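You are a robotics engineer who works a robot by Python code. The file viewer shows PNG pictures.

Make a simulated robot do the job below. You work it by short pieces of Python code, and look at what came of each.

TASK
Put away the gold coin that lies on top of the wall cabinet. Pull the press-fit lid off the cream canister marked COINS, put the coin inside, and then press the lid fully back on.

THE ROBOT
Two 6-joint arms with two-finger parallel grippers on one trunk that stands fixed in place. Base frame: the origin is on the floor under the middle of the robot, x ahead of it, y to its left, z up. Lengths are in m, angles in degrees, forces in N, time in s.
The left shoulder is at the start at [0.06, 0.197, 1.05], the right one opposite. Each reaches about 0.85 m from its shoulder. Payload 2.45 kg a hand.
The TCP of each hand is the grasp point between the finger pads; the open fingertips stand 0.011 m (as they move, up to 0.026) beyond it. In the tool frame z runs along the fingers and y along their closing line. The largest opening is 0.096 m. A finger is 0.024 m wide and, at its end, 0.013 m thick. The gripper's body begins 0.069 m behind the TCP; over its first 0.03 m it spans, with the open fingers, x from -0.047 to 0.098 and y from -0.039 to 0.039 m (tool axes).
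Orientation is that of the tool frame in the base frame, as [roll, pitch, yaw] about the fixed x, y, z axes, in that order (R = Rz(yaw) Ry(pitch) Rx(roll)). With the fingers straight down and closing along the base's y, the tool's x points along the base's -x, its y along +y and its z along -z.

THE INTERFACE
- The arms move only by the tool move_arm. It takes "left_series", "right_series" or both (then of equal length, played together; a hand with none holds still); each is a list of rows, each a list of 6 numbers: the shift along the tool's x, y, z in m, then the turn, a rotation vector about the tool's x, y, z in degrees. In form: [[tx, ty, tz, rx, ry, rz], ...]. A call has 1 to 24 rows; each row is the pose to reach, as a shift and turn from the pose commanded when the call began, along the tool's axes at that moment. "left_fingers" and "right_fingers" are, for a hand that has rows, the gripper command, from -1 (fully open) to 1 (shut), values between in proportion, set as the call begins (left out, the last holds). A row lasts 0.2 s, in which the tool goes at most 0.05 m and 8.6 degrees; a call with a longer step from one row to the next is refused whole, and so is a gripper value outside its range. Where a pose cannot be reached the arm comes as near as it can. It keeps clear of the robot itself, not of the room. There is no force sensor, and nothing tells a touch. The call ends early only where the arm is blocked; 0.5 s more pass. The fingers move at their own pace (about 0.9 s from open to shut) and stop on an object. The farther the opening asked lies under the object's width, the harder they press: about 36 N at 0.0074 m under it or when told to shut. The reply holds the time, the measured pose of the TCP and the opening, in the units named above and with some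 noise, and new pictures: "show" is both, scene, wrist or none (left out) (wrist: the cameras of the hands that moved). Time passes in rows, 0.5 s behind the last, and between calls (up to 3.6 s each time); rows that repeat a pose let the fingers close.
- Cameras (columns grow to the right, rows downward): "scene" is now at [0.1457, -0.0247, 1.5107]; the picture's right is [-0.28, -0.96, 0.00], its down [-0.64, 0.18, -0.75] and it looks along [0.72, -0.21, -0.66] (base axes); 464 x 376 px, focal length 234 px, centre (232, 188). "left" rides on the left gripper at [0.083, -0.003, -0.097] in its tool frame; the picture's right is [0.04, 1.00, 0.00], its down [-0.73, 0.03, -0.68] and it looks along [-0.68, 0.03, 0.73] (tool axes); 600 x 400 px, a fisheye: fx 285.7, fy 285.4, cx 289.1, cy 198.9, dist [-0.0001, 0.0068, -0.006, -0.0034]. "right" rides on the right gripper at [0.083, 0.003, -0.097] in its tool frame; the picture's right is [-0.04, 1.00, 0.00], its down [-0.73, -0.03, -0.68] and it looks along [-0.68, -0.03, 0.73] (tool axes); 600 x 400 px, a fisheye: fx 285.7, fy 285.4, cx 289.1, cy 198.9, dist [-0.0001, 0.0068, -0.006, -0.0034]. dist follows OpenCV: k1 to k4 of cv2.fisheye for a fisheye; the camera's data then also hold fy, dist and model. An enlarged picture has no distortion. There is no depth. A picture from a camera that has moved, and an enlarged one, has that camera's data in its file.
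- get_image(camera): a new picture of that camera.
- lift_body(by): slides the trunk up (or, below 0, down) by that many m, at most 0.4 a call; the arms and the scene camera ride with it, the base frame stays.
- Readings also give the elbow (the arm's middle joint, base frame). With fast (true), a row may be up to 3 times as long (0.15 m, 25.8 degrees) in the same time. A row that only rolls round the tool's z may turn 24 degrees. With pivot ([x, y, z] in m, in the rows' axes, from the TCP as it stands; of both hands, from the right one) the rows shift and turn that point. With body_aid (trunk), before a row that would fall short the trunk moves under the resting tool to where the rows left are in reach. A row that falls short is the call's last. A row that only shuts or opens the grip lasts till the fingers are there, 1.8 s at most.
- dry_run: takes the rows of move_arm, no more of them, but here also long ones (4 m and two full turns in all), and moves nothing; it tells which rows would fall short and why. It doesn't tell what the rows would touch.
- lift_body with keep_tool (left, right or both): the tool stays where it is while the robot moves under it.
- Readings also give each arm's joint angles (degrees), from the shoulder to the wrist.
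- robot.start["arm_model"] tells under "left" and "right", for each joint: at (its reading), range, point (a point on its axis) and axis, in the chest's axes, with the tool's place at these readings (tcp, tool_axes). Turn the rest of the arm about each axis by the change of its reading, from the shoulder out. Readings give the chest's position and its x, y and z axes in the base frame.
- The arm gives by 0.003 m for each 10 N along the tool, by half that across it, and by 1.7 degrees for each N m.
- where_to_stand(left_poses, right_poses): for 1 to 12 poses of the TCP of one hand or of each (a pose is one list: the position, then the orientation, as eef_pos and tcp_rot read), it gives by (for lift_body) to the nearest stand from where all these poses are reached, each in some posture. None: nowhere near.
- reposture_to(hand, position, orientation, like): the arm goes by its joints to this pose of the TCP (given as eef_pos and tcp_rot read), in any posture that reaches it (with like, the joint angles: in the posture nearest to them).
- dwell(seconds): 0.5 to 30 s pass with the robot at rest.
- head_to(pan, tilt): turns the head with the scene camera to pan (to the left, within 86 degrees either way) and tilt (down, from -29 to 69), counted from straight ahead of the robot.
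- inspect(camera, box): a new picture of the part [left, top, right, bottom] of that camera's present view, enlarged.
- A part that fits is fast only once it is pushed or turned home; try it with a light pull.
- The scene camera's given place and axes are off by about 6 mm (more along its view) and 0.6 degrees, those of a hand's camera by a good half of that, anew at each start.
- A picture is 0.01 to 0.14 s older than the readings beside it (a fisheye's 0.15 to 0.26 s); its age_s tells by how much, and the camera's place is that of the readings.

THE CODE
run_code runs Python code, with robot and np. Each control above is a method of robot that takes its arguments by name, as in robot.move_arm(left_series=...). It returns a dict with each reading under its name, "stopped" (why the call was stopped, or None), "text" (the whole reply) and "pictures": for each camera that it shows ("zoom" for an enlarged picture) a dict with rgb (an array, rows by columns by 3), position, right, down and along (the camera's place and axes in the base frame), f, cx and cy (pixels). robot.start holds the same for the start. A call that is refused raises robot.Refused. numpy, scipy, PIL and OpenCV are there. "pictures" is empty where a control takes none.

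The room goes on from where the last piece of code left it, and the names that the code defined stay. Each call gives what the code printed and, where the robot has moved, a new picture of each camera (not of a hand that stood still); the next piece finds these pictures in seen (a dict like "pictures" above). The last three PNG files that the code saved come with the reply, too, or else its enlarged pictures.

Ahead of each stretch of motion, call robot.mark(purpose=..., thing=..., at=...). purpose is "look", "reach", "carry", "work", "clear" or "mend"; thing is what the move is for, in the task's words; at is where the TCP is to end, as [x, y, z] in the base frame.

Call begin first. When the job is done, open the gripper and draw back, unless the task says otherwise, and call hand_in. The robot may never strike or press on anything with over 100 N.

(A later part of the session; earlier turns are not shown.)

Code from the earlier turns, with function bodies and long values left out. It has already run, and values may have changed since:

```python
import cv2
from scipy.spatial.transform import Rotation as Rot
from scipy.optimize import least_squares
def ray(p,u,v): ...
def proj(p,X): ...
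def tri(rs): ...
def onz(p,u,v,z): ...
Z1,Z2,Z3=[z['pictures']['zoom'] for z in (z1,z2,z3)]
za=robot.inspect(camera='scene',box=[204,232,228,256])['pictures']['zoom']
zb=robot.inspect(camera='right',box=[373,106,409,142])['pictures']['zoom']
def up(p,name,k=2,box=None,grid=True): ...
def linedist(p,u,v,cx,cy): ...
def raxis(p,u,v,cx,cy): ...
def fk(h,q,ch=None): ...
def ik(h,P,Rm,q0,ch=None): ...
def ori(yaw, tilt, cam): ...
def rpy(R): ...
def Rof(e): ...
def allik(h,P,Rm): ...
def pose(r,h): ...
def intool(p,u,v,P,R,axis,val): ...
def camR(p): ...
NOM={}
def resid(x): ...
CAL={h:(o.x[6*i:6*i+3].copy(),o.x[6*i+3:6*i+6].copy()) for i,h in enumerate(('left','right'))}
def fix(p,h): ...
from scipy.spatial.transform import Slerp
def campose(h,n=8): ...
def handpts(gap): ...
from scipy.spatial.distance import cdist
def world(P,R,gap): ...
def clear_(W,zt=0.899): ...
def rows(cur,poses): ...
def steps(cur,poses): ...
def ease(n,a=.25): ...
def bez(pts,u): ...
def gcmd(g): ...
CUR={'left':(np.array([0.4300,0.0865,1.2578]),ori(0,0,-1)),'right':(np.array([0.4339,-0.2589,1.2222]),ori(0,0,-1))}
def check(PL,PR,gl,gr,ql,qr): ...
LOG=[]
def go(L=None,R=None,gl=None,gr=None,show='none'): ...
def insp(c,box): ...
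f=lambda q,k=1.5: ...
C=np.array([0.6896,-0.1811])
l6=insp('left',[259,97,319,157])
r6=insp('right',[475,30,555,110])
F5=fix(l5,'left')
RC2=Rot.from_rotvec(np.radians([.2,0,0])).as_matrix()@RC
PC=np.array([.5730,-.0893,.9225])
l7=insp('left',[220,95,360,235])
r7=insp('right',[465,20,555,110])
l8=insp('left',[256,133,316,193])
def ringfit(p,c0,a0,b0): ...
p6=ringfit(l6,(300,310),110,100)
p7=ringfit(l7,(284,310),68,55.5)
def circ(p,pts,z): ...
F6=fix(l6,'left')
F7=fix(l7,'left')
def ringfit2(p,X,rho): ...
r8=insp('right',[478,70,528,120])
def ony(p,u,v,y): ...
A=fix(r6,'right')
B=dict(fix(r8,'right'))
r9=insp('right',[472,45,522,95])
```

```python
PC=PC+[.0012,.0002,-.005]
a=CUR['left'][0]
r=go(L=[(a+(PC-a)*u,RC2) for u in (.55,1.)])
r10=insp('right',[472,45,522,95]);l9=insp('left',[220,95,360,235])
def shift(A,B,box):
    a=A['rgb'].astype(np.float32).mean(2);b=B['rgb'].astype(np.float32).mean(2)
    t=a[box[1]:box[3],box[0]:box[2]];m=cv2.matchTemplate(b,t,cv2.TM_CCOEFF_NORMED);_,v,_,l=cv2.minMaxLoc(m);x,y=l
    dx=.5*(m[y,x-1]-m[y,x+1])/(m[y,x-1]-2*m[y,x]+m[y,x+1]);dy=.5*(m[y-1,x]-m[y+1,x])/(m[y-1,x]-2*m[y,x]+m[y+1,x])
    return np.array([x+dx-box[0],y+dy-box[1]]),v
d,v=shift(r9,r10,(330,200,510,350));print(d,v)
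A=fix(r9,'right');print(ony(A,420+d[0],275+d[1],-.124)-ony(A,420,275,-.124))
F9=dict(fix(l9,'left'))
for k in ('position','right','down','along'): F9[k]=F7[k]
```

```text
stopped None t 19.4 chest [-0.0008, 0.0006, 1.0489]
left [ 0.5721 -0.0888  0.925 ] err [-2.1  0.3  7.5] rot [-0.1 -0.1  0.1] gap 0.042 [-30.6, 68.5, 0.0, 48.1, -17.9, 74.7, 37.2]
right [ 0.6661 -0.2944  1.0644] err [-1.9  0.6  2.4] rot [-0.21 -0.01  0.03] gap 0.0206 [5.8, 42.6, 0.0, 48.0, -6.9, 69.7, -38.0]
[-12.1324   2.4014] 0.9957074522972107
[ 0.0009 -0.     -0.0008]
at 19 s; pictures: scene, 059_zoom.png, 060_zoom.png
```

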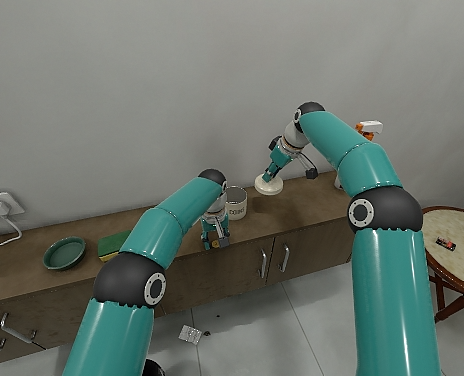

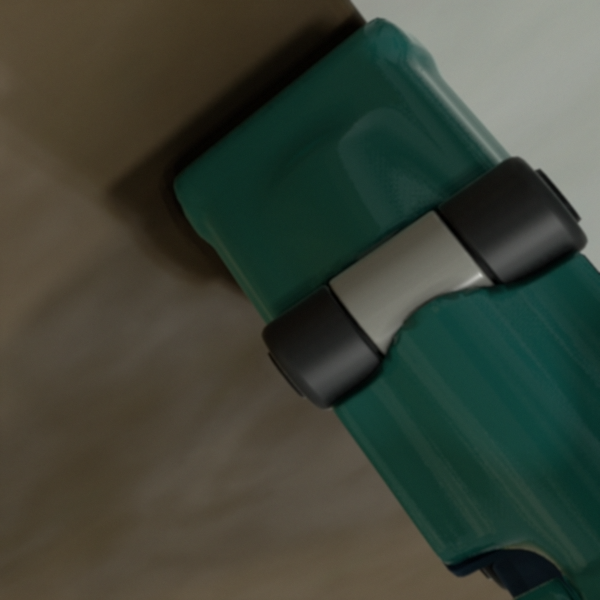

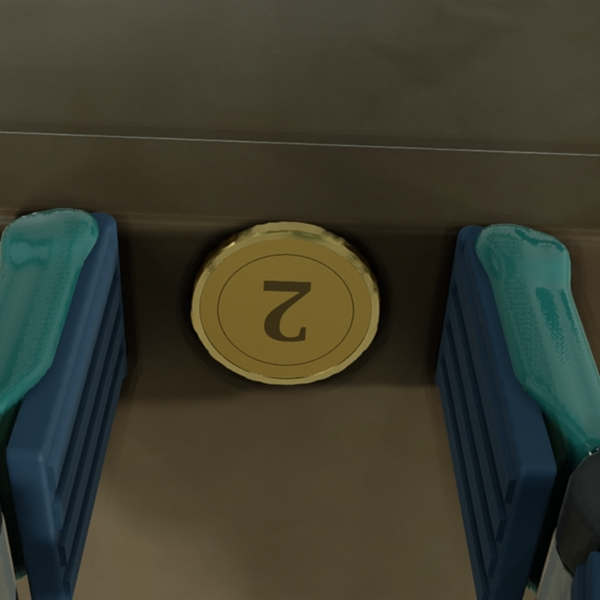

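```python
PC=np.array([.5736,-.0893,.9226])
robot.mark(purpose='reach',thing='gold coin',at=PC.round(4).tolist())
r=go(L=[(PC,RC2)])
r=go(L=[(PC,RC2)],gl=gcmd(.0195))
l10=insp('left',[220,95,360,235]);s10=insp('scene',[196,220,236,260])
```

```text
stopped None t 19.9 chest [0.0005, 0.0001, 1.0487]
left [ 0.5722 -0.0886  0.9251] err [-1.4  0.7  2.5] rot [-0.1  0.1  0.1] gap 0.0417 [-30.6, 68.2, 0.0, 48.5, -17.9, 74.6, 37.2]
right [ 0.6686 -0.295   1.0634] err [0.6 0.  1.4] rot [-0.26  0.08 -0.07] gap 0.0206 [5.8, 42.6, 0.0, 47.9, -6.9, 69.8, -38.0]
stopped None t 25.1 chest [0.0003, -0.0, 1.0489]
left [ 0.573  -0.0886  0.9286] err [-0.6  0.7  6. ] rot [-0.1 -0.1  0.1] gap 0.0195 [-30.6, 68.2, 0.0, 48.0, -17.9, 74.9, 37.1]
right [ 0.6684 -0.2949  1.0637] err [0.4 0.1 1.7] rot [-0.26  0.08  0.03] gap 0.0206 [5.8, 42.6, 0.0, 47.9, -6.9, 69.8, -38.0]
at 25 s; pictures: scene, left, 064_zoom.png, 065_zoom.png
```

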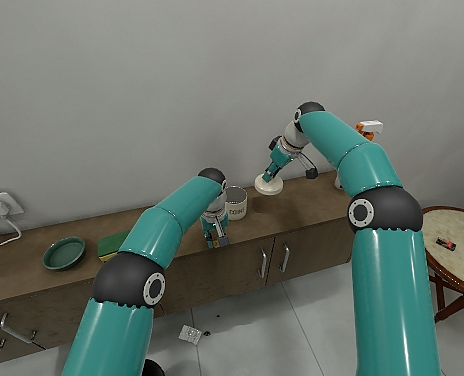

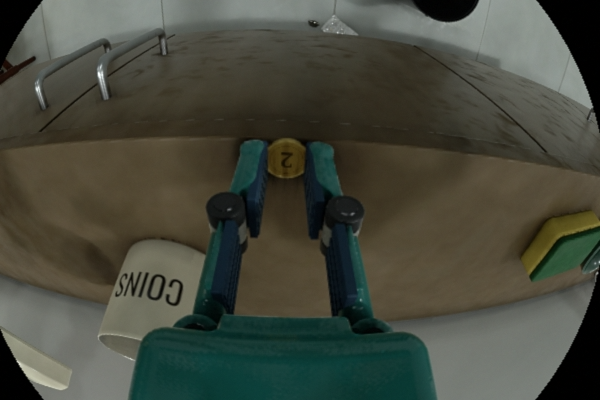

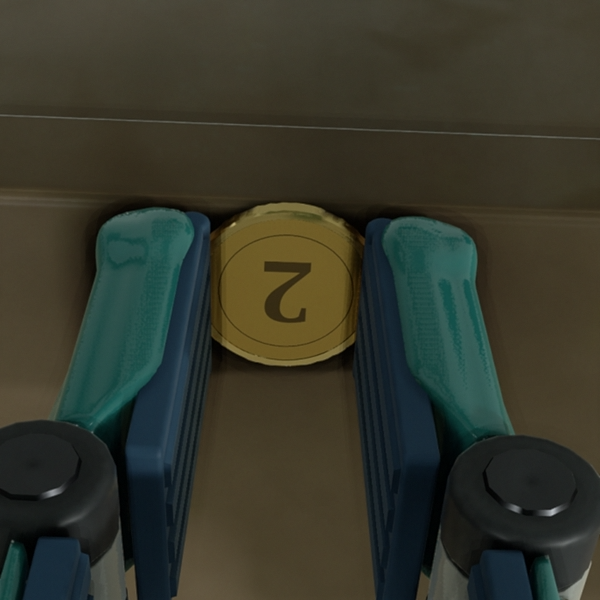

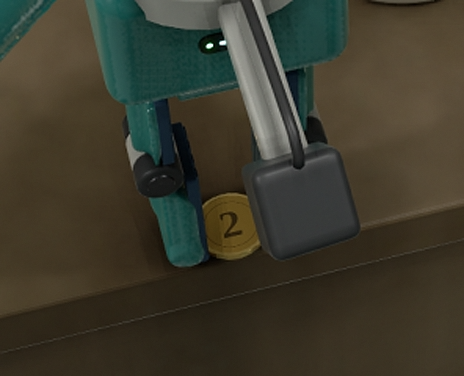

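```python
F10=dict(fix(l10,'left'))
for k in ('position','right','down','along'): F10[k]=F7[k]
X=onz(F10,286,291,.9022);p10=ringfit2(F10,X,.0083);x,e=circ(F10,p10,.9022);p10=ringfit2(F10,np.r_[x[:2],.9022],x[2]);x,e=circ(F10,p10,.9022)
x7,_=circ(F7,p7,.9022);print(x*1000,x7*1000,e*1000,'depth now',.1182*x7[2]/x[2])
a1=insp('left',[250,128,290,168]);a2=insp('left',[285,128,325,168]);a3=insp('scene',[204,234,224,254])
```

```text
[568.3445 -88.9565   8.3113] [571.3201 -89.1101   8.4667] 0.2027571012534319 depth now 0.12041001287053073
at 25 s; pictures: 067_zoom.png, 068_zoom.png, 069_zoom.png
```

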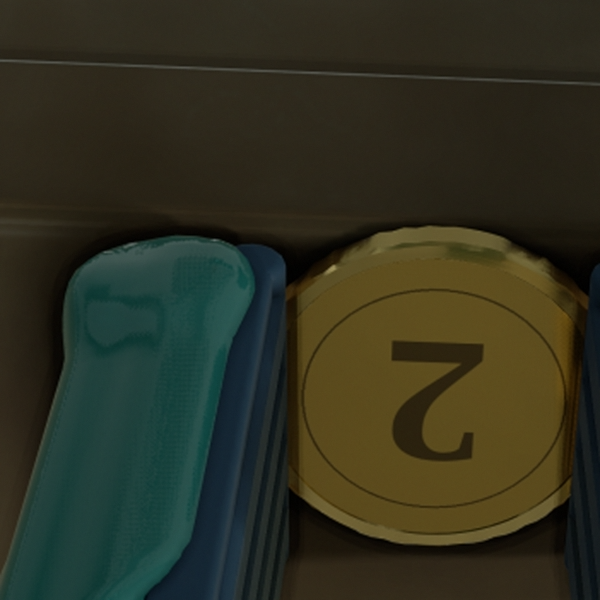

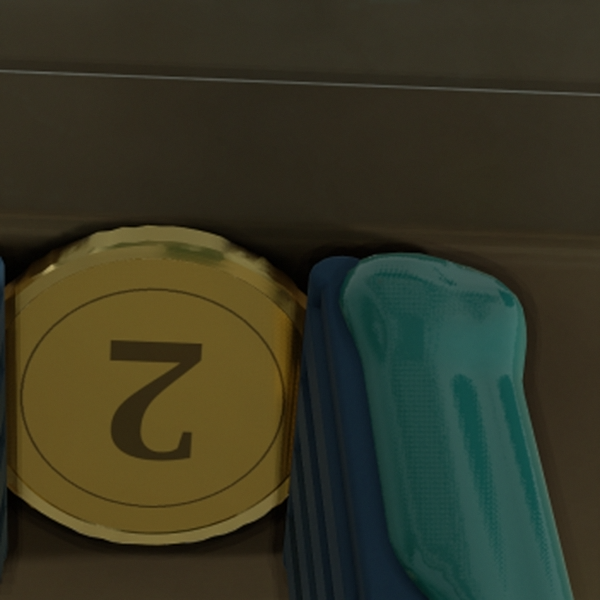

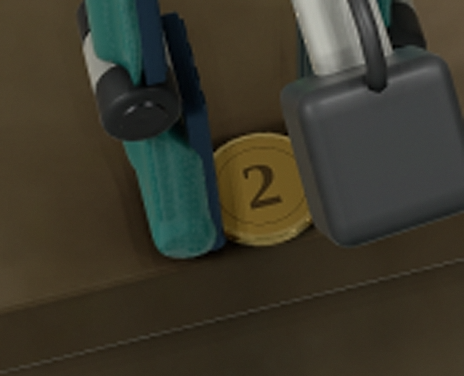

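```python
def withpose(p,ref):
    q=dict(p)
    for k in ('position','right','down','along'): q[k]=ref[k]
    return q
F8=withpose(l8,F7)
def profile(p,y,z,xs):
    from scipy.ndimage import map_coordinates
    g=p['rgb'].astype(np.float32).mean(2);out=[]
    for x in xs:
        uv=proj(p,np.array([[x,yy,z] for yy in y]));out.append(map_coordinates(g,[uv[:,1],uv[:,0]],order=1).mean())
    return np.array(out)
xs=np.arange(.5545,.5645,.0004)
for nm,p,ys in (('F6',F6,np.linspace(-.1105,-.105,30)),('F6b',F6,np.linspace(-.074,-.068,30)),('F8',F8,np.linspace(-.1075,-.103,30))):
    print(nm,dict(zip((xs*1000).round(1).tolist(),profile(p,ys,.8998,xs).round(0).tolist())))
print('coin',circ(F6,p6,.9022)[0],circ(F7,p7,.9022)[0])
print('coin bottom front',onz(F8,305,144,.8998),onz(F6,303,156,.8998),'top rear',onz(F8,298,463,.9022),onz(F6,298,446,.9022),'width',np.linalg.norm(onz(F8,116,320,.9022)-onz(F8,486,320,.9022)))
# slab's lower edge from two views
for p,q in ((F5,(296,210)),(F7,(286,143))):
    o_,d_=ray(p,*q);print([ (o_+d_*(x-o_[0])/d_[0])[2].round(4) for x in (.558,.560,.562)])
e1=insp('left',[340,120,380,160]);e2=insp('scene',[222,230,246,254])
```

```text
F6 {554.5: 45.0, 554.9: 44.0, 555.3: 43.0, 555.7: 42.0, 556.1: 41.0, 556.5: 40.0, 556.9: 39.0, 557.3: 38.0, 557.7: 38.0, 558.1: 37.0, 558.5: 37.0, 558.9: 37.0, 559.3: 37.0, 559.7: 39.0, 560.1: 51.0, 560.5: 51.0, 560.9: 63.0, 561.3: 63.0, 561.7: 64.0, 562.1: 63.0, 562.5: 57.0, 562.9: 54.0, 563.3: 50.0, 563.7: 47.0, 564.1: 45.0, 564.5: 41.0}
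F6b {554.5: 41.0, 554.9: 41.0, 555.3: 41.0, 555.7: 41.0, 556.1: 41.0, 556.5: 40.0, 556.9: 39.0, 557.3: 38.0, 557.7: 38.0, 558.1: 37.0, 558.5: 37.0, 558.9: 37.0, 559.3: 36.0, 559.7: 35.0, 560.1: 33.0, 560.5: 38.0, 560.9: 37.0, 561.3: 44.0, 561.7: 46.0, 562.1: 47.0, 562.5: 50.0, 562.9: 50.0, 563.3: 51.0, 563.7: 50.0, 564.1: 50.0, 564.5: 50.0}
F8 {554.5: 39.0, 554.9: 39.0, 555.3: 38.0, 555.7: 38.0, 556.1: 37.0, 556.5: 37.0, 556.9: 37.0, 557.3: 37.0, 557.7: 36.0, 558.1: 36.0, 558.5: 36.0, 558.9: 36.0, 559.3: 38.0, 559.7: 39.0, 560.1: 40.0, 560.5: 45.0, 560.9: 38.0, 561.3: 34.0, 561.7: 29.0, 562.1: 25.0, 562.5: 21.0, 562.9: 20.0, 563.3: 20.0, 563.7: 19.0, 564.1: 19.0, 564.5: 18.0}
coin [ 0.5721 -0.0891  0.0085] [ 0.5713 -0.0891  0.0085]
coin bottom front [ 0.5598 -0.0892  0.8998] [ 0.5604 -0.0894  0.8998] top rear [ 0.5831 -0.0889  0.9022] [ 0.5839 -0.0888  0.9022] width 0.023791100092632713
[np.float64(0.8863), np.float64(0.8813), np.float64(0.8763)]
[np.float64(0.8832), np.float64(0.8794), np.float64(0.8755)]
at 25 s; pictures: 070_zoom.png, 071_zoom.png
```

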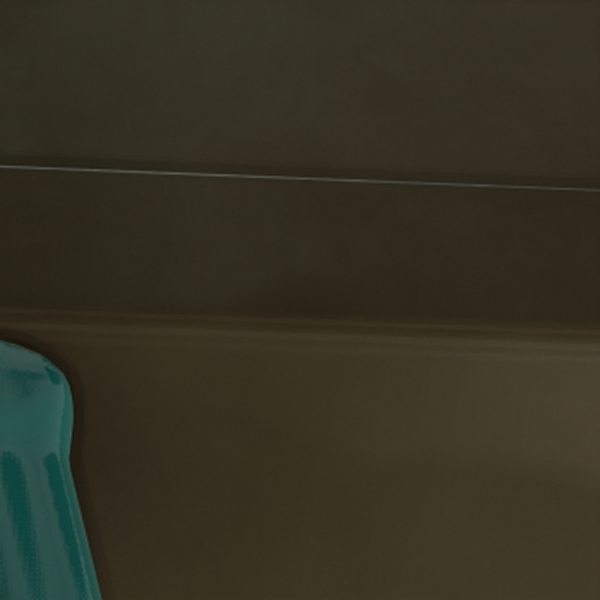

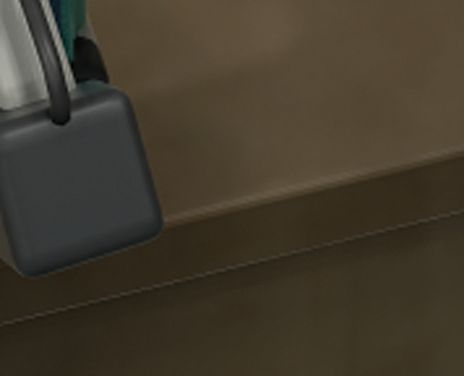

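```python
Pd=np.array([.5661,-.0893,.9247])
robot.mark(purpose='work',thing='gold coin (slide it to overhang the edge)',at=Pd.round(4).tolist())
a=np.array([PC[0],PC[1],Pd[2]])
r=go(L=[(a+(Pd-a)*u,RC2) for u in (.08,.3,.58,.85,1.)])
l11=insp('left',[220,95,360,235]);l12=insp('left',[256,128,316,188]);s11=insp('scene',[204,234,228,258])
```

```text
stopped None t 26.4 chest [0.0007, -0.0, 1.0489]
left [ 0.5672 -0.0884  0.9274] err [1.1 0.9 2.7] rot [-0.1 -0.1  0.1] gap 0.0195 [-31.0, 66.5, 0.0, 51.7, -18.0, 73.1, 38.1]
right [ 0.6688 -0.295   1.0634] err [0.8 0.  1.4] rot [-0.26  0.08 -0.07] gap 0.0206 [5.8, 42.6, 0.0, 47.9, -6.9, 69.8, -38.0]
at 26 s; pictures: scene, left, 073_zoom.png, 074_zoom.png, 075_zoom.png
```

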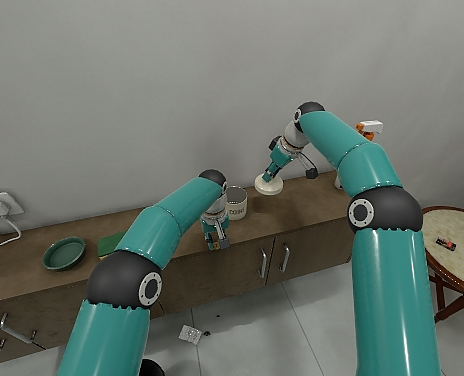

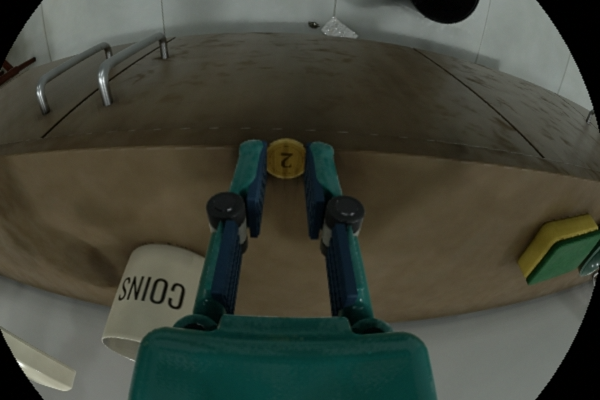

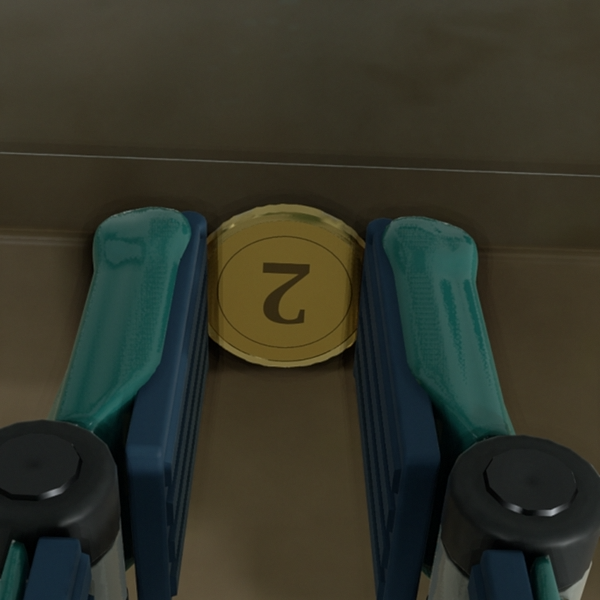

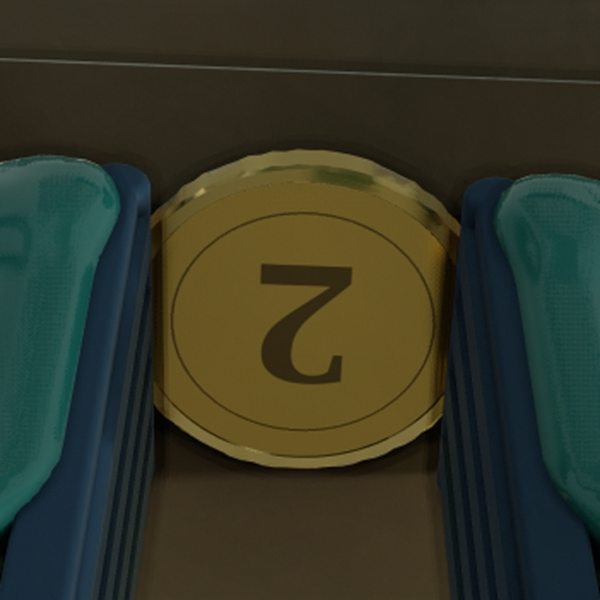

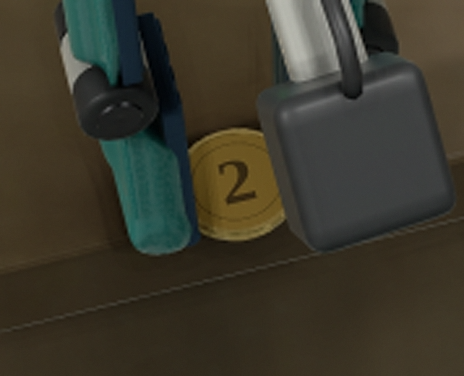

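```python
F11=withpose(l11,F7);F11['position']=F7['position']+[0,0,.003];F10b=withpose(l10,F11)
xs=np.arange(.555,.569,.0004)
for nm,p in (('F10',F10b),('F11',F11)):
    for ys in (np.linspace(-.124,-.116,30),np.linspace(-.060,-.052,30)):
        print(nm,dict(zip((xs*1000).round(1).tolist(),profile(p,ys,.8998,xs).round(0).tolist())))
print(onz(F10b,286,291,.9022),onz(F11,285,292,.9022))
print(onz(F10b,300,126,.8794),onz(F11,300,164,.8794))
```

```text
F10 {555.0: 45.0, 555.4: 45.0, 555.8: 44.0, 556.2: 46.0, 556.6: 46.0, 557.0: 45.0, 557.4: 44.0, 557.8: 43.0, 558.2: 51.0, 558.6: 55.0, 559.0: 56.0, 559.4: 69.0, 559.8: 64.0, 560.2: 71.0, 560.6: 64.0, 561.0: 60.0, 561.4: 60.0, 561.8: 60.0, 562.2: 60.0, 562.6: 60.0, 563.0: 60.0, 563.4: 59.0, 563.8: 59.0, 564.2: 59.0, 564.6: 59.0, 565.0: 59.0, 565.4: 59.0, 565.8: 59.0, 566.2: 59.0, 566.6: 58.0, 567.0: 58.0, 567.4: 57.0, 567.8: 57.0, 568.2: 57.0, 568.6: 57.0}
F10 {555.0: 50.0, 555.4: 50.0, 555.8: 49.0, 556.2: 49.0, 556.6: 48.0, 557.0: 47.0, 557.4: 46.0, 557.8: 45.0, 558.2: 44.0, 558.6: 52.0, 559.0: 49.0, 559.4: 54.0, 559.8: 61.0, 560.2: 57.0, 560.6: 60.0, 561.0: 56.0, 561.4: 56.0, 561.8: 56.0, 562.2: 55.0, 562.6: 55.0, 563.0: 55.0, 563.4: 55.0, 563.8: 54.0, 564.2: 54.0, 564.6: 54.0, 565.0: 53.0, 565.4: 53.0, 565.8: 53.0, 566.2: 53.0, 566.6: 52.0, 567.0: 52.0, 567.4: 53.0, 567.8: 52.0, 568.2: 53.0, 568.6: 53.0}
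F11 {555.0: 41.0, 555.4: 41.0, 555.8: 41.0, 556.2: 43.0, 556.6: 43.0, 557.0: 42.0, 557.4: 42.0, 557.8: 42.0, 558.2: 42.0, 558.6: 42.0, 559.0: 42.0, 559.4: 42.0, 559.8: 41.0, 560.2: 43.0, 560.6: 42.0, 561.0: 42.0, 561.4: 42.0, 561.8: 41.0, 562.2: 41.0, 562.6: 40.0, 563.0: 39.0, 563.4: 40.0, 563.8: 47.0, 564.2: 43.0, 564.6: 47.0, 565.0: 61.0, 565.4: 56.0, 565.8: 64.0, 566.2: 55.0, 566.6: 53.0, 567.0: 53.0, 567.4: 53.0, 567.8: 53.0, 568.2: 53.0, 568.6: 53.0}
F11 {555.0: 46.0, 555.4: 46.0, 555.8: 46.0, 556.2: 46.0, 556.6: 46.0, 557.0: 46.0, 557.4: 46.0, 557.8: 46.0, 558.2: 46.0, 558.6: 46.0, 559.0: 45.0, 559.4: 45.0, 559.8: 45.0, 560.2: 45.0, 560.6: 45.0, 561.0: 44.0, 561.4: 44.0, 561.8: 43.0, 562.2: 43.0, 562.6: 42.0, 563.0: 41.0, 563.4: 40.0, 563.8: 42.0, 564.2: 48.0, 564.6: 45.0, 565.0: 51.0, 565.4: 54.0, 565.8: 51.0, 566.2: 52.0, 566.6: 50.0, 567.0: 50.0, 567.4: 50.0, 567.8: 50.0, 568.2: 49.0, 568.6: 49.0}
[ 0.5702 -0.0888  0.9022] [ 0.5703 -0.089   0.9022]
[ 0.559  -0.0874  0.8794] [ 0.5646 -0.0871  0.8794]
at 26 s; pictures: none, as the robot has not moved
```

```python
def side(yaw,tilt,sg):
    R0=ori(yaw,tilt,-1);return R0@Rot.from_euler('z',90*sg,degrees=True).as_matrix()
for sg in (1,-1):
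    Rs=side(0,90,sg);print(sg,Rs[:,0],allik('left',np.array([.535,-.089,.901]),Rs))
    Rd=side(-31,40,sg);print('   drop',allik('left',np.r_[C,.975]-Rd[:,2]*.032,Rd))
RS=side(0,90,1);print(RS)
PS0=np.array([.510,-.089,.9000])
a=np.array([.5655,-.0893,.9262]);b=a+[0,0,.012]
n=19;sl=Slerp([0,1],Rot.from_matrix([RC2,RS]))
PL=[(a+[0,0,-.0005],RC2),(a+[0,0,.002],RC2),(a+[0,0,.007],RC2)]+[(bez([b,b+[-.01,0,.014],[.495,-.089,.95],PS0],u),sl(u).as_matrix()) for u in ease(n,.15)]
def boxclear(W):
    dx=np.maximum(.553-W[:,0],0);dz=np.maximum(W[:,2]-.9025,0);return np.hypot(dx,dz).min().round(4)
q=r['left_joint angles']
for P_,R_ in PL:
    q,e=ik('left',P_,R_,q);W=world(P_,R_,.02);print(P_.round(3),q[[0,1,3,4,5,6]].round(0),round(e,3),boxclear(W),cdist(W,world(*CUR['right'],.021)).min().round(3))
print(steps(CUR['left'],PL))
print(robot.dry_run(left_series=rows(CUR['left'],PL+[(PS0+[.025,0,0],RS)]))['text'])
```

```text
1 [-0.  1. -0.] [[-41.0, 76.0, 0.0, 111.0, 41.0, -95.0, -106.0], [-41.0, 76.0, 0.0, 111.0, -139.0, 95.0, 74.0]]
   drop [[-33.0, 64.0, 0.0, 54.0, 153.0, -34.0, 105.0], [-33.0, 64.0, 0.0, 54.0, -27.0, 34.0, -75.0]]
-1 [-0. -1. -0.] [[-41.0, 76.0, 0.0, 111.0, 41.0, -95.0, 74.0], [-41.0, 76.0, 0.0, 111.0, -139.0, 95.0, -106.0]]
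   drop [[-33.0, 64.0, 0.0, 54.0, -27.0, 34.0, 105.0], [-33.0, 64.0, 0.0, 54.0, 153.0, -34.0, -75.0]]
[[-0.  0.  1.]
 [ 1.  0.  0.]
 [-0.  1. -0.]]
[ 0.566 -0.089  0.926] [-31.  67.  51. -18.  73.  38.] 0.0 0.0 0.134
[ 0.566 -0.089  0.928] [-31.  67.  51. -18.  74.  38.] 0.0 0.0 0.135
[ 0.566 -0.089  0.933] [-31.  67.  51. -18.  74.  38.] 0.0 0.0047 0.135
[ 0.565 -0.089  0.939] [-32.  66.  51. -19.  75.  38.] 0.0 0.0097 0.134
[ 0.564 -0.089  0.94 ] [-33.  65.  53. -22.  73.  38.] 0.0 0.0097 0.13
[ 0.561 -0.089  0.942] [-35.  64.  58. -28.  71.  39.] 0.0 0.01 0.124
[ 0.557 -0.089  0.944] [-37.  62.  63. -34.  68.  41.] 0.0 0.0108 0.124
[ 0.553 -0.089  0.945] [-39.  61.  68. -41.  65.  43.] 0.0 0.0124 0.128
[ 0.548 -0.089  0.945] [-41.  60.  74. -48.  63.  46.] 0.0 0.0144 0.138
[ 0.542 -0.089  0.946] [-43.  59.  79. -56.  62.  50.] 0.0 0.0144 0.15
[ 0.537 -0.089  0.945] [-45.  59.  84. -64.  62.  55.] 0.0 0.0138 0.163
[ 0.531 -0.089  0.944] [-47.  58.  89. -72.  62.  59.] 0.0 0.0136 0.177
[ 0.526 -0.089  0.942] [-48.  59.  94. -80.  63.  64.] 0.0 0.0144 0.192
[ 0.521 -0.089  0.939] [-50.  60.  98. -88.  65.  68.] 0.0 0.0157 0.207
[ 0.516 -0.089  0.936] [-50.  61. 102. -95.  68.  72.] 0.0 0.0174 0.221
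[ 0.513 -0.089  0.932] [ -51.   63.  106. -103.   72.   75.] 0.0 0.0191 0.235
[ 0.51  -0.089  0.927] [ -50.   65.  109. -110.   76.   78.] 0.0 0.0204 0.237
[ 0.508 -0.089  0.92 ] [ -50.   68.  112. -117.   82.   79.] 0.0 0.0198 0.237
[ 0.508 -0.089  0.913] [ -48.   71.  113. -124.   88.   80.] 0.0 0.0194 0.237
[ 0.508 -0.089  0.906] [ -46.   73.  114. -130.   93.   79.] 0.0 0.0186 0.238
[ 0.51  -0.089  0.902] [ -44.   75.  115. -134.   97.   78.] 0.0 0.0175 0.238
[ 0.51  -0.089  0.9  ] [ -44.   76.  115. -136.   98.   77.] 0.0 0.0171 0.238
(np.float64(0.007118126867668892), np.float64(7.419567905017629))
left hand would fall short: row 6, 7, 8, 9, 10, 11, 12, 13, 14, 15, 16, 17, 18, 19, 20, 21, 22, 23 (row 6: the arm would meet the robot's body; short by 0.003 m and 5.0 degrees; no clear posture reaches the last pose from here; it does with the tool turned by [0.0, -21.0, -21.0] degrees about the base axes; with body_aid the robot looks for a place from which the rows are in reach)
at 26 s; pictures: scene
```

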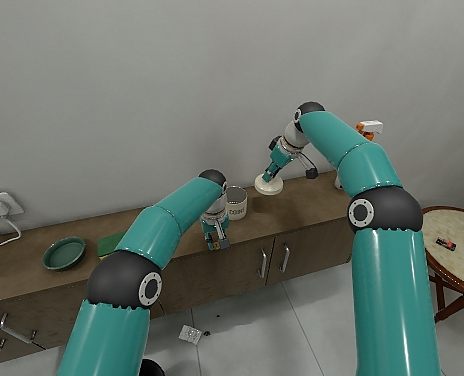

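```python
def sidepath(yaw,sg,back=.025,n=19):
    RS=side(yaw,90,sg);PG=np.array([.535,-.089,.9]);PS0=PG-RS[:,2]*back
    a=np.array([.5655,-.0893,.9262]);b=a+[0,0,.012]
    qa,_=ik('left',b,RC2,r['left_joint angles'])
    qb,e=ik('left',PS0,RS,[-30,76,0,111,-150,95,74 if sg>0 else -106])
    PL=[(a+[0,0,-.0005],RC2),(a+[0,0,.002],RC2),(a+[0,0,.007],RC2)]
    for u in ease(n,.15):
        # heading leads the tilt so that the wrist stays left
        R_=ori(yaw*min(1,u*2.5)**1 -12*np.sin(np.pi*u),90*u,-1)@Rot.from_euler('z',90*sg*u,degrees=True).as_matrix()
        PL.append((bez([b,b+[-.01,0,.014],PS0+[-.012,.005,.05],PS0],u),R_))
    return PL,PG,RS,qb,e
for yaw in (-10,-15,-20,-25,-30):
    PL,PG,RS,qb,e=sidepath(yaw,1)
    print(yaw,qb.round(0),round(e,3),steps(CUR['left'],PL),robot.dry_run(left_series=rows(CUR['left'],PL+[(PG,RS)]))['text'])
```

```text
-10 [ -37.   74.    0.  121. -152.  100.   77.] 0.0 (np.float64(0.007140566323041954), np.float64(10.765628395773136)) left hand would fall short: row 18, 19, 20, 21, 22, 23 (row 18: the arm would meet the robot's body; short by 0.004 m and 5.0 degrees; the last pose is in reach with the trunk moved by -0.25 m; with body_aid the robot looks for a place from which the rows are in reach)
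-15 [ -34.   73.    0.  124. -160.  100.   76.] 0.0 (np.float64(0.007135415283909865), np.float64(11.43004140226399)) left hand would fall short: row 20, 21, 22, 23 (row 20: the arm would meet the robot's body; short by 0.007 m and 7.0 degrees; the last pose is in reach with the trunk moved by -0.15 m; with body_aid the robot looks for a place from which the rows are in reach)
-20 [ -32.   71.    0.  125. -164.   99.   75.] 0.046 (np.float64(0.0071307332114830925), np.float64(12.107391084716866)) left hand would fall short: row 16, 17, 18, 19, 20, 21, 22, 23 (row 16: joint 4 at its end (1 is at the shoulder); short by 0.006 m and 7.0 degrees; another posture of the arm reaches the last pose; with body_aid the robot looks for a place from which the rows are in reach)
-25 [ -33.   70.    0.  126. -164.   98.   75.] 0.128 (np.float64(0.007126556696160662), np.float64(12.795623140007717)) left hand would fall short: row 15, 16, 17, 18, 19, 20, 21, 22, 23 (row 15: joint 4 at its end (1 is at the shoulder); short by 0.007 m and 9.0 degrees; another posture of the arm reaches the last pose; with body_aid the robot looks for a place from which the rows are in reach)
-30 [ -33.   69.    0.  127. -164.   96.   75.] 0.21 (np.float64(0.00712291843867399), np.float64(13.493072442279713)) left hand would fall short: row 14, 15, 16, 17, 18, 19, 20, 21, 22, 23 (row 14: joint 4 at its end (1 is at the shoulder); short by 0.007 m and 8.0 degrees; another posture of the arm reaches the last pose; with body_aid the robot looks for a place from which the rows are in reach)
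at 26 s; pictures: scene
```

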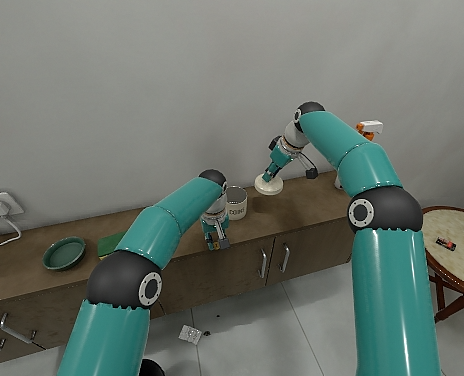

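```python
def wristpath(h,q0,q1,Ps,us,ch=None):
    out=[];qs=[];q=np.array(q0,float)
    for P_,u in zip(Ps,us):
        w=np.array(q0)[4:]*(1-u)+np.array(q1)[4:]*u
        def f_(x): return fk(h,np.r_[x[0],x[1],0,x[2],w])[0]-P_
        o=least_squares(f_,q[[0,1,3]],x_scale=50);q=np.r_[o.x[0],o.x[1],0,o.x[2],w]
        out.append((P_,fk(h,q)[1]));qs.append(q.copy())
    return out,qs
YAW=-22;RS=side(YAW,90,-1)
PG=np.array([.5335,-.0865,.9]);PS0=PG-RS[:,2]*.02
a=np.array([.5655,-.0893,.9262]);b=a+[0,0,.012]
qa,_=ik('left',b,RC2,r['left_joint angles']);qb,e=ik('left',PS0,RS,[-30,72,0,124,5,-100,75]);print(qa,qb,e,RS)
n=21;U=ease(n,.12)
Ps=[bez([b,b+[-.01,.005,.016],PS0+[-.012,.012,.05],PS0],u) for u in U]
PP,qs=wristpath('left',qa,qb,Ps,U)
for (P_,R_),q in zip(PP,qs):
    W=world(P_,R_,.02);print(P_.round(3),q[[0,1,3,4,5,6]].round(0),R_[:,2].round(2),boxclear(W),cdist(W,world(*CUR['right'],.021)).min().round(3))
PL=[(a+[0,0,.001],RC2),(a+[0,0,.007],RC2)]+PP
print(steps(CUR['left'],PL))
print(robot.dry_run(left_series=rows(CUR['left'],PL+[(PG,RS)]))['text'])
```

```text
[-31.3458  66.5733   0.      50.0653 -17.816   74.9769  37.7685] [-27.6351  70.8091   0.     125.5448   6.8919 -98.8288  73.2559] 1.7679694734228518e-09 [[-0.3746  0.      0.9272]
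 [-0.9272  0.     -0.3746]
 [-0.     -1.     -0.    ]]
[ 0.565 -0.089  0.939] [-31.  65.  52. -18.  73.  38.] [ 0.01 -0.01 -1.  ] 0.0099 0.139
[ 0.564 -0.089  0.94 ] [-31.  62.  58. -17.  68.  39.] [ 0.04 -0.06 -1.  ] 0.0101 0.15
[ 0.562 -0.088  0.942] [-30.  58.  67. -15.  58.  41.] [ 0.09 -0.13 -0.99] 0.0103 0.168
[ 0.558 -0.086  0.944] [-29.  53.  75. -14.  49.  43.] [ 0.14 -0.21 -0.97] 0.011 0.179
[ 0.555 -0.085  0.945] [-28.  50.  83. -13.  40.  45.] [ 0.2  -0.28 -0.94] 0.0122 0.191
[ 0.551 -0.084  0.946] [-27.  47.  90. -11.  30.  47.] [ 0.25 -0.35 -0.9 ] 0.0131 0.202
[ 0.547 -0.082  0.946] [-27.  44.  97. -10.  21.  49.] [ 0.31 -0.41 -0.86] 0.013 0.21
[ 0.543 -0.081  0.946] [-26.  42. 103.  -9.  11.  51.] [ 0.37 -0.45 -0.81] 0.0124 0.211
[ 0.538 -0.08   0.946] [-25.  41. 108.  -7.   2.  53.] [ 0.43 -0.49 -0.76] 0.0116 0.214
[ 0.534 -0.078  0.945] [-25.  40. 113.  -6.  -7.  55.] [ 0.49 -0.52 -0.7 ] 0.0107 0.217
[ 0.53  -0.077  0.943] [-25.  41. 118.  -5. -17.  56.] [ 0.55 -0.53 -0.64] 0.0107 0.219
[ 0.526 -0.076  0.941] [-25.  41. 122.  -3. -26.  58.] [ 0.61 -0.54 -0.58] 0.0114 0.221
[ 0.522 -0.076  0.938] [-25.  43. 125.  -2. -35.  60.] [ 0.66 -0.54 -0.52] 0.0127 0.223
[ 0.519 -0.075  0.934] [-25.  45. 128.  -1. -45.  62.] [ 0.71 -0.53 -0.46] 0.0142 0.226
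[ 0.517 -0.075  0.93 ] [-25.  48. 130.   1. -54.  64.] [ 0.76 -0.52 -0.4 ] 0.0153 0.228
[ 0.515 -0.075  0.925] [-26.  51. 131.   2. -63.  66.] [ 0.8  -0.5  -0.33] 0.0144 0.231
[ 0.514 -0.075  0.919] [-26.  55. 131.   3. -73.  68.] [ 0.84 -0.48 -0.26] 0.0136 0.233
[ 0.513 -0.076  0.913] [-27.  60. 130.   5. -82.  70.] [ 0.88 -0.45 -0.18] 0.013 0.236
[ 0.514 -0.078  0.906] [-27.  66. 128.   6. -91.  72.] [ 0.91 -0.41 -0.09] 0.0115 0.238
[ 0.515 -0.079  0.902] [-28.  70. 126.   7. -97.  73.] [ 0.92 -0.38 -0.02] 0.0101 0.239
[ 0.515 -0.079  0.9  ] [-28.  71. 126.   7. -99.  73.] [ 0.93 -0.37 -0.  ] 0.0095 0.24
(np.float64(0.007157503548870952), np.float64(6.3966123286159675))
every row is in reach
at 26 s; pictures: scene
```

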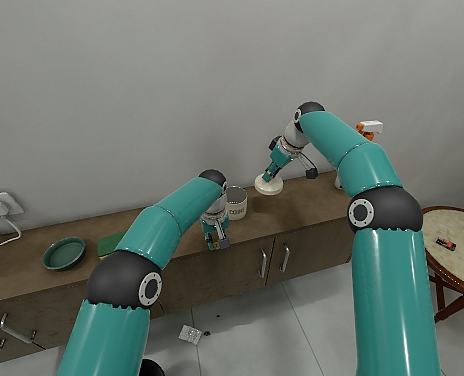

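```python
robot.mark(purpose='reach',thing='gold coin (pinch its overhanging part)',at=PG.round(4).tolist())
r=go(L=[(a+[0,0,-.0003],RC2),(a+[0,0,.003],RC2),(b,RC2)])
l13=insp('left',[220,85,360,225]);s13=insp('scene',[204,234,228,258]);r13=insp('right',[476,32,526,82])
```

```text
stopped None t 27.5 chest [0.0009, -0.0001, 1.0489]
left [ 0.5644 -0.089   0.9399] err [-1.1  0.3  1.7] rot [-0.1  0.1  0. ] gap 0.0195 [-31.4, 65.8, 0.0, 51.0, -17.7, 74.7, 37.9]
right [ 0.6691 -0.2951  1.0633] err [ 1.1 -0.1  1.3] rot [-0.26  0.08 -0.07] gap 0.0206 [5.8, 42.6, 0.0, 47.9, -6.9, 69.8, -38.0]
at 28 s; pictures: scene, left, 088_zoom.png, 089_zoom.png, 090_zoom.png
```

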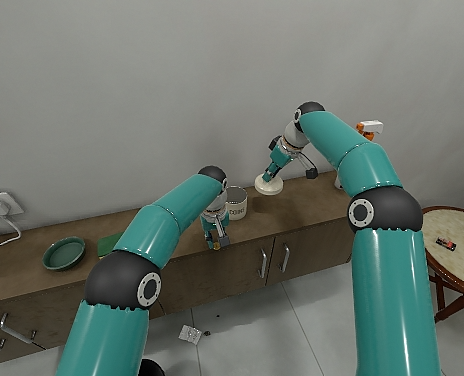

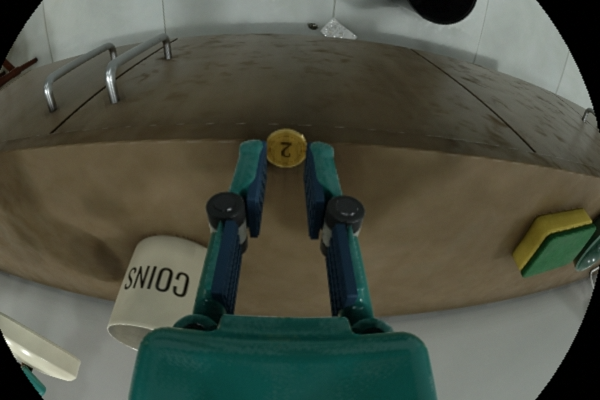

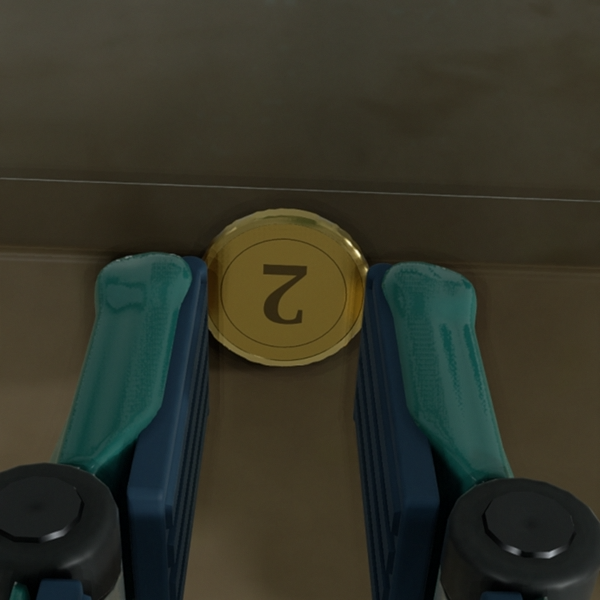

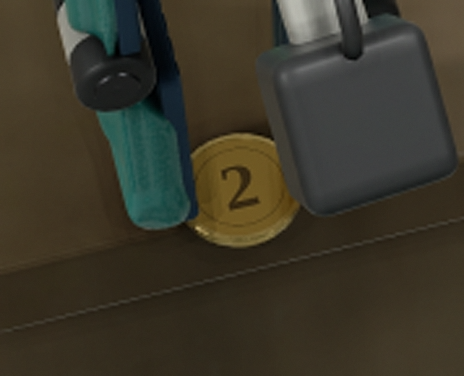

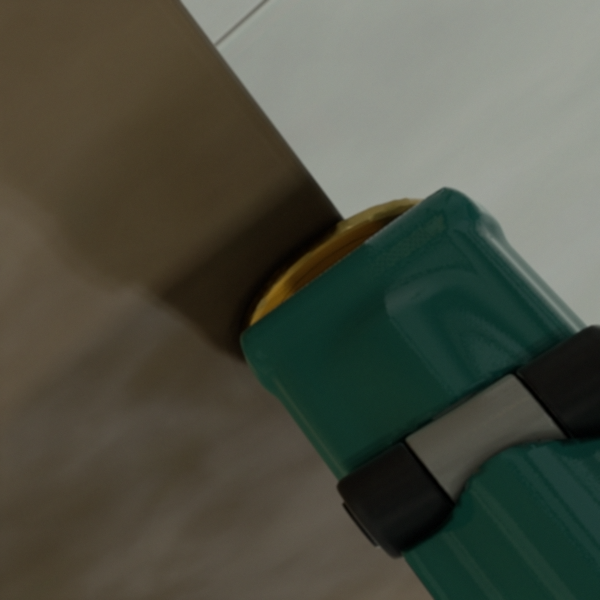

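```python
F13=fix(l13,'left');print(F13['position'],'coin',onz(F13,284,292,.9022),'edge',onz(F13,50,251,.8998),onz(F13,540,268,.8998))
t_=robot.dry_run(left_series=rows(CUR['left'],PP+[(PG,RS)]))['text'];print(t_)
if 'every row' in t_:
    r=go(L=PP)
    l14=insp('left',[210,70,370,230]);s14=insp('scene',[196,226,236,266]);r14=insp('right',[480,20,550,90])
```

```text
[ 0.4812 -0.0906  1.0339] coin [ 0.564  -0.0883  0.9022] edge [ 0.5604 -0.1197  0.8998] [ 0.5604 -0.0537  0.8998]
every row is in reach
stopped None t 32.1 chest [0.0007, -0.0001, 1.0489]
left [ 0.5145 -0.0785  0.9018] err [-0.4563  0.5079  1.8   ] rot [0.07 0.19 0.  ] gap 0.0195 [-27.8, 70.1, 0.0, 126.4, 7.0, -98.8, 73.3]
right [ 0.6688 -0.2951  1.0634] err [ 0.8 -0.1  1.4] rot [-0.26  0.08 -0.07] gap 0.0206 [5.8, 42.6, 0.0, 47.9, -6.9, 69.8, -38.0]
at 32 s; pictures: scene, left, 094_zoom.png, 095_zoom.png, 096_zoom.png
```

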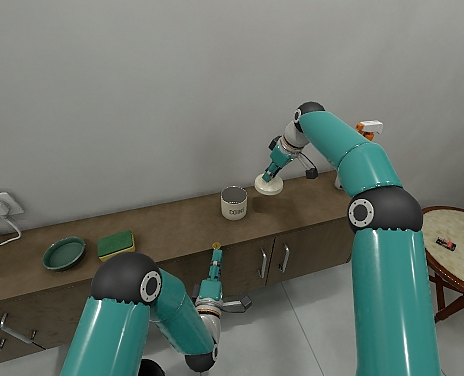

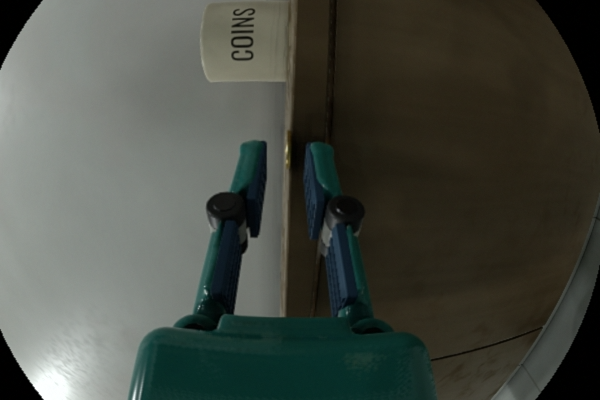

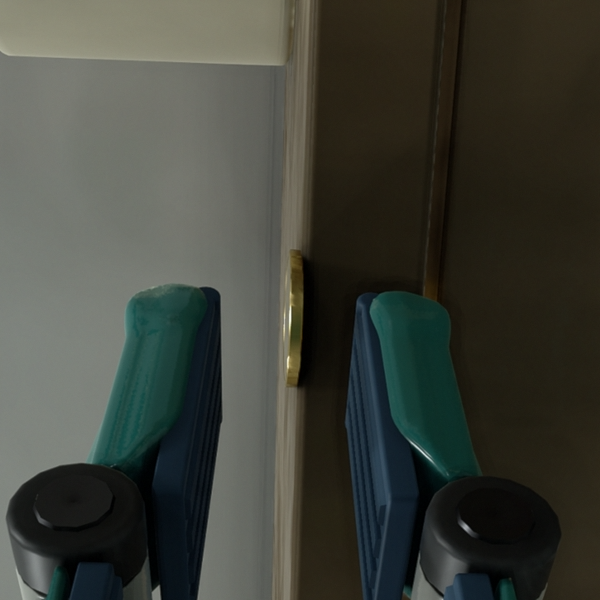

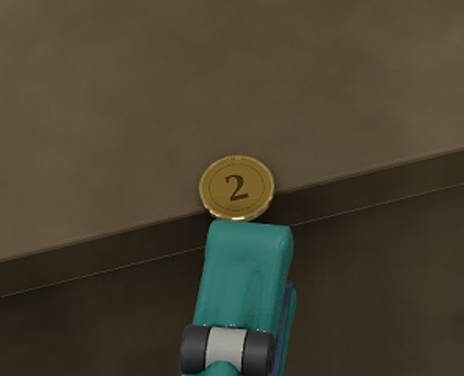

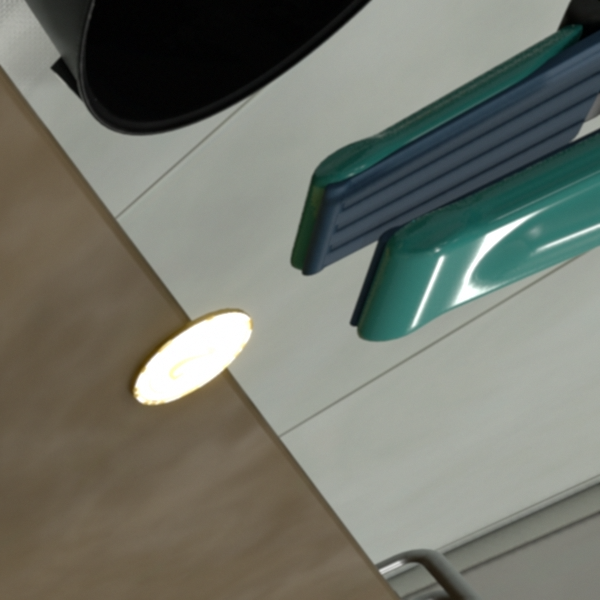

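```python
A=fix(r14,'right')
print('edge',onz(A,120,222,.8990),onz(A,280,436,.8990),'coin',onz(A,193,358,.9022),onz(A,253,320,.9015),onz(A,135,398,.9022))
print('lower pad corners',onz(A,306,274,.8915),onz(A,328,190,.8915),'teal',onz(A,292,262,.885),'upper pad',onz(A,351,323,.912),onz(A,381,237,.912))
print('scene coin',onz(s14,236.5,186,.9022),'tip top',onz(s14,210,221,.923),onz(s14,292,226,.923),'edge',onz(s14,100,234,.8995),onz(s14,400,165,.8995))
F14=fix(l14,'left');P,R=pose(r,'left')
Pc=F14['position']-(camR(l14)@NOM['left'][1].T)@(NOM['left'][0]+CAL['left'][0])
def onx(p,u,v,x):
    o,d=ray(p,u,v);return o+d*(x-o[0])/d[0]
print('tcp by cam',Pc,'coin rim',onx(F14,296.5,318,.5535),'ends',onx(F14,295,250,.561),onx(F14,292,387,.567))
for q in ((218,290),(222,420),(359,296),(346,422)): print(intool(F14,*q,Pc,R,2,.0255))
```

```text
edge [ 0.564  -0.1459  0.899 ] [ 0.5644 -0.0309  0.899 ] coin [ 0.5682 -0.0908  0.9022] [ 0.5565 -0.0882  0.9015] [ 0.5809 -0.0915  0.9022]
lower pad corners [ 0.5448 -0.0792  0.8915] [ 0.5363 -0.1004  0.8915] teal [ 0.545  -0.0793  0.885 ] upper pad [ 0.5454 -0.0763  0.912 ] [ 0.5363 -0.0979  0.912 ]
scene coin [ 0.563  -0.0965  0.9022] tip top [ 0.5385 -0.0832  0.923 ] [ 0.5297 -0.1072  0.923 ] edge [ 0.5593 -0.0505  0.8995] [ 0.5577 -0.1506  0.8995]
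tcp by cam [ 0.5136 -0.0786  0.9022] coin rim [ 0.5535 -0.0918  0.9004] ends [ 0.561  -0.1019  0.9009] [ 0.567  -0.0767  0.9004]
[ 0.0117 -0.0101  0.0255]
[-0.0117 -0.0098  0.0255]
[0.0116 0.01   0.0255]
[-0.0113  0.0098  0.0255]
at 32 s; pictures: none, as the robot has not moved
```

```python
PG=PS0+[.0192,-.0085,-.0012];print(PG)
a=CUR['left'][0];RSc=CUR['left'][1]
robot.mark(purpose='reach',thing='gold coin (pinch its overhanging part)',at=PG.round(4).tolist())
PLg=[(a+(PG-a)*[u,u,min(1,2*u)],RSc) for u in (.12,.38,.65,.87,1.)]
r=go(L=PLg,gl=gcmd(.008))
l15=insp('left',[240,100,340,200]);s15=insp('scene',[202,232,230,260]);r15=insp('right',[482,26,532,76])
```

```text
[ 0.5342 -0.0875  0.8988]
stopped None t 33.5 chest [0.0003, -0.0, 1.0489]
left [ 0.5326 -0.086   0.9002] err [-1.5563  1.5079  1.4   ] rot [0.07 0.19 0.1 ] gap 0.0077 [-27.4, 70.4, 0.0, 122.0, 6.6, -94.7, 72.7]
right [ 0.6684 -0.2949  1.0637] err [0.4 0.1 1.7] rot [-0.26  0.08  0.03] gap 0.0206 [5.8, 42.6, 0.0, 47.9, -6.9, 69.8, -38.0]
at 33 s; pictures: scene, left, 099_zoom.png, 100_zoom.png, 101_zoom.png
```

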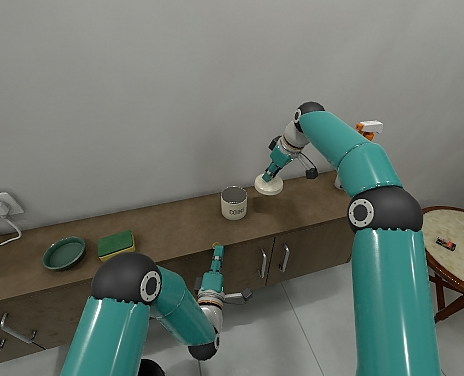

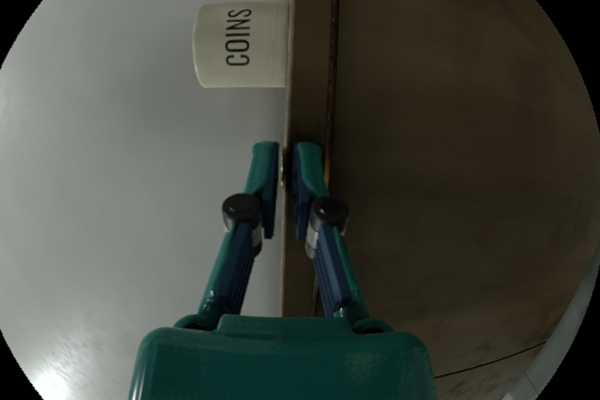

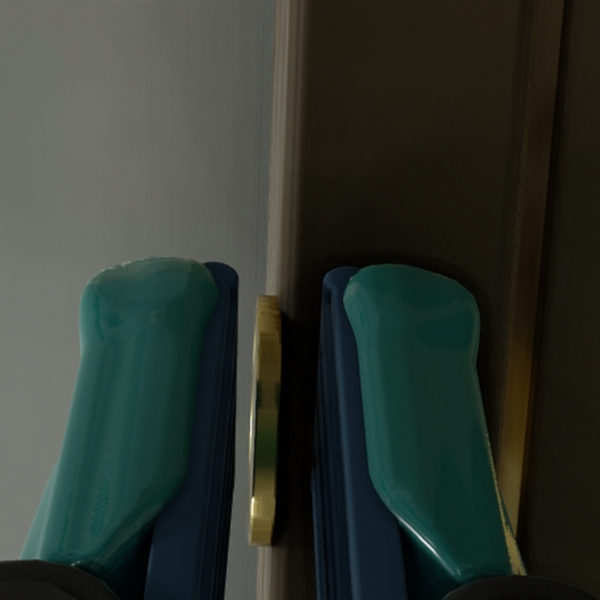

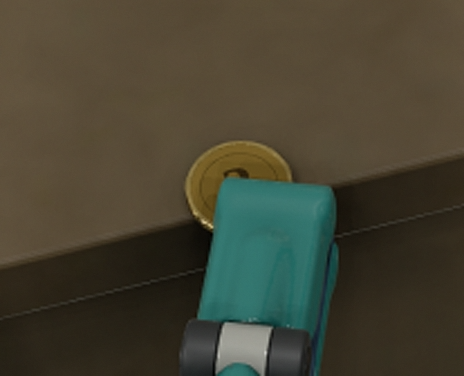

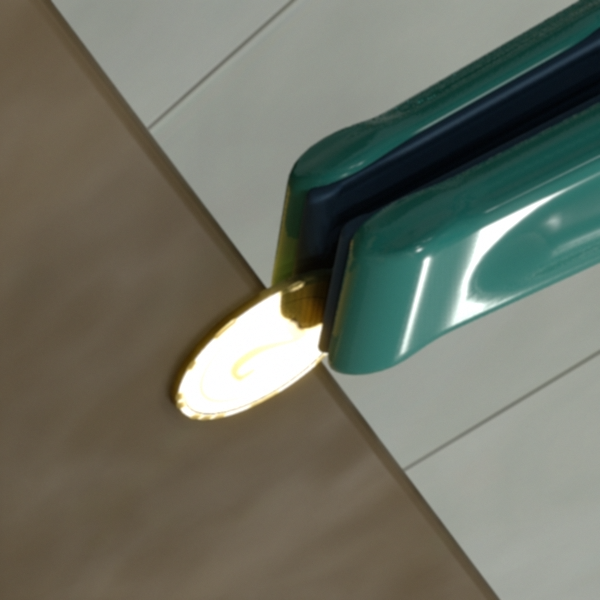

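```python
A=fix(r15,'right')
print('edge',onz(A,150,130,.8990),onz(A,405,470,.8990),'coin',onz(A,250,352,.9022),onz(A,175,405,.9022))
print('upper pad',onz(A,322,352,.9048),onz(A,342,228,.9048),'teal',onz(A,328,366,.912),'lower teal',onz(A,272,287,.889),onz(A,290,180,.889))
F15=fix(l15,'left');P,R=pose(r,'left');Pc=F15['position']-(camR(l15)@NOM['left'][1].T)@(NOM['left'][0]+CAL['left'][0])
print(Pc)
for q,x in (((238,268),.0116),((324,272),.0116),((233,478),-.0115),((312,480),-.0115)): print(intool(F15,*q,Pc,R,0,x))
print('coin',R.T@(np.array([.5645,-.0893,.9])-Pc),[intool(F15,*q,Pc,R,2,.031) for q in ((270,296),(261,545))])
```

```text
edge [ 0.5623 -0.1474  0.899 ] [ 0.5626 -0.0306  0.899 ] coin [ 0.5684 -0.0929  0.9022] [ 0.579  -0.0933  0.9022]
upper pad [ 0.5622 -0.0841  0.9048] [ 0.5533 -0.1077  0.9048] teal [ 0.5629 -0.0887  0.912 ] lower teal [ 0.5617 -0.0889  0.889 ] [ 0.5536 -0.1081  0.889 ]
[ 0.5326 -0.0861  0.9004]
[ 0.0116 -0.0037  0.0252]
[0.0116 0.0036 0.025 ]
[-0.0115 -0.0038  0.0259]
[-0.0115  0.0037  0.026 ]
coin [-0.009   0.0003  0.0307] [array([ 0.0054, -0.0008,  0.031 ]), array([-0.024 , -0.0009,  0.031 ])]
at 33 s; pictures: none, as the robot has not moved
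```

```python
r=go(L=[CUR['left']],gl=1)
l16=insp('left',[240,100,340,200]);s16=insp('scene',[202,232,230,260]);r16=insp('right',[482,26,532,76])
```

```text
stopped None t 34.2 chest [0.0005, -0.0, 1.0489]
left [ 0.5337 -0.0867  0.9017] err [-0.4563  0.8079  2.9   ] rot [ 0.02 -0.22 -0.  ] gap 0.0024 [-27.4, 70.5, 0.0, 121.9, 6.5, -95.0, 72.6]
right [ 0.6687 -0.295   1.0634] err [0.7 0.  1.4] rot [-0.26  0.08 -0.07] gap 0.0206 [5.8, 42.6, 0.0, 47.9, -6.9, 69.8, -38.0]
at 34 s; pictures: scene, left, 104_zoom.png, 105_zoom.png, 106_zoom.png
```

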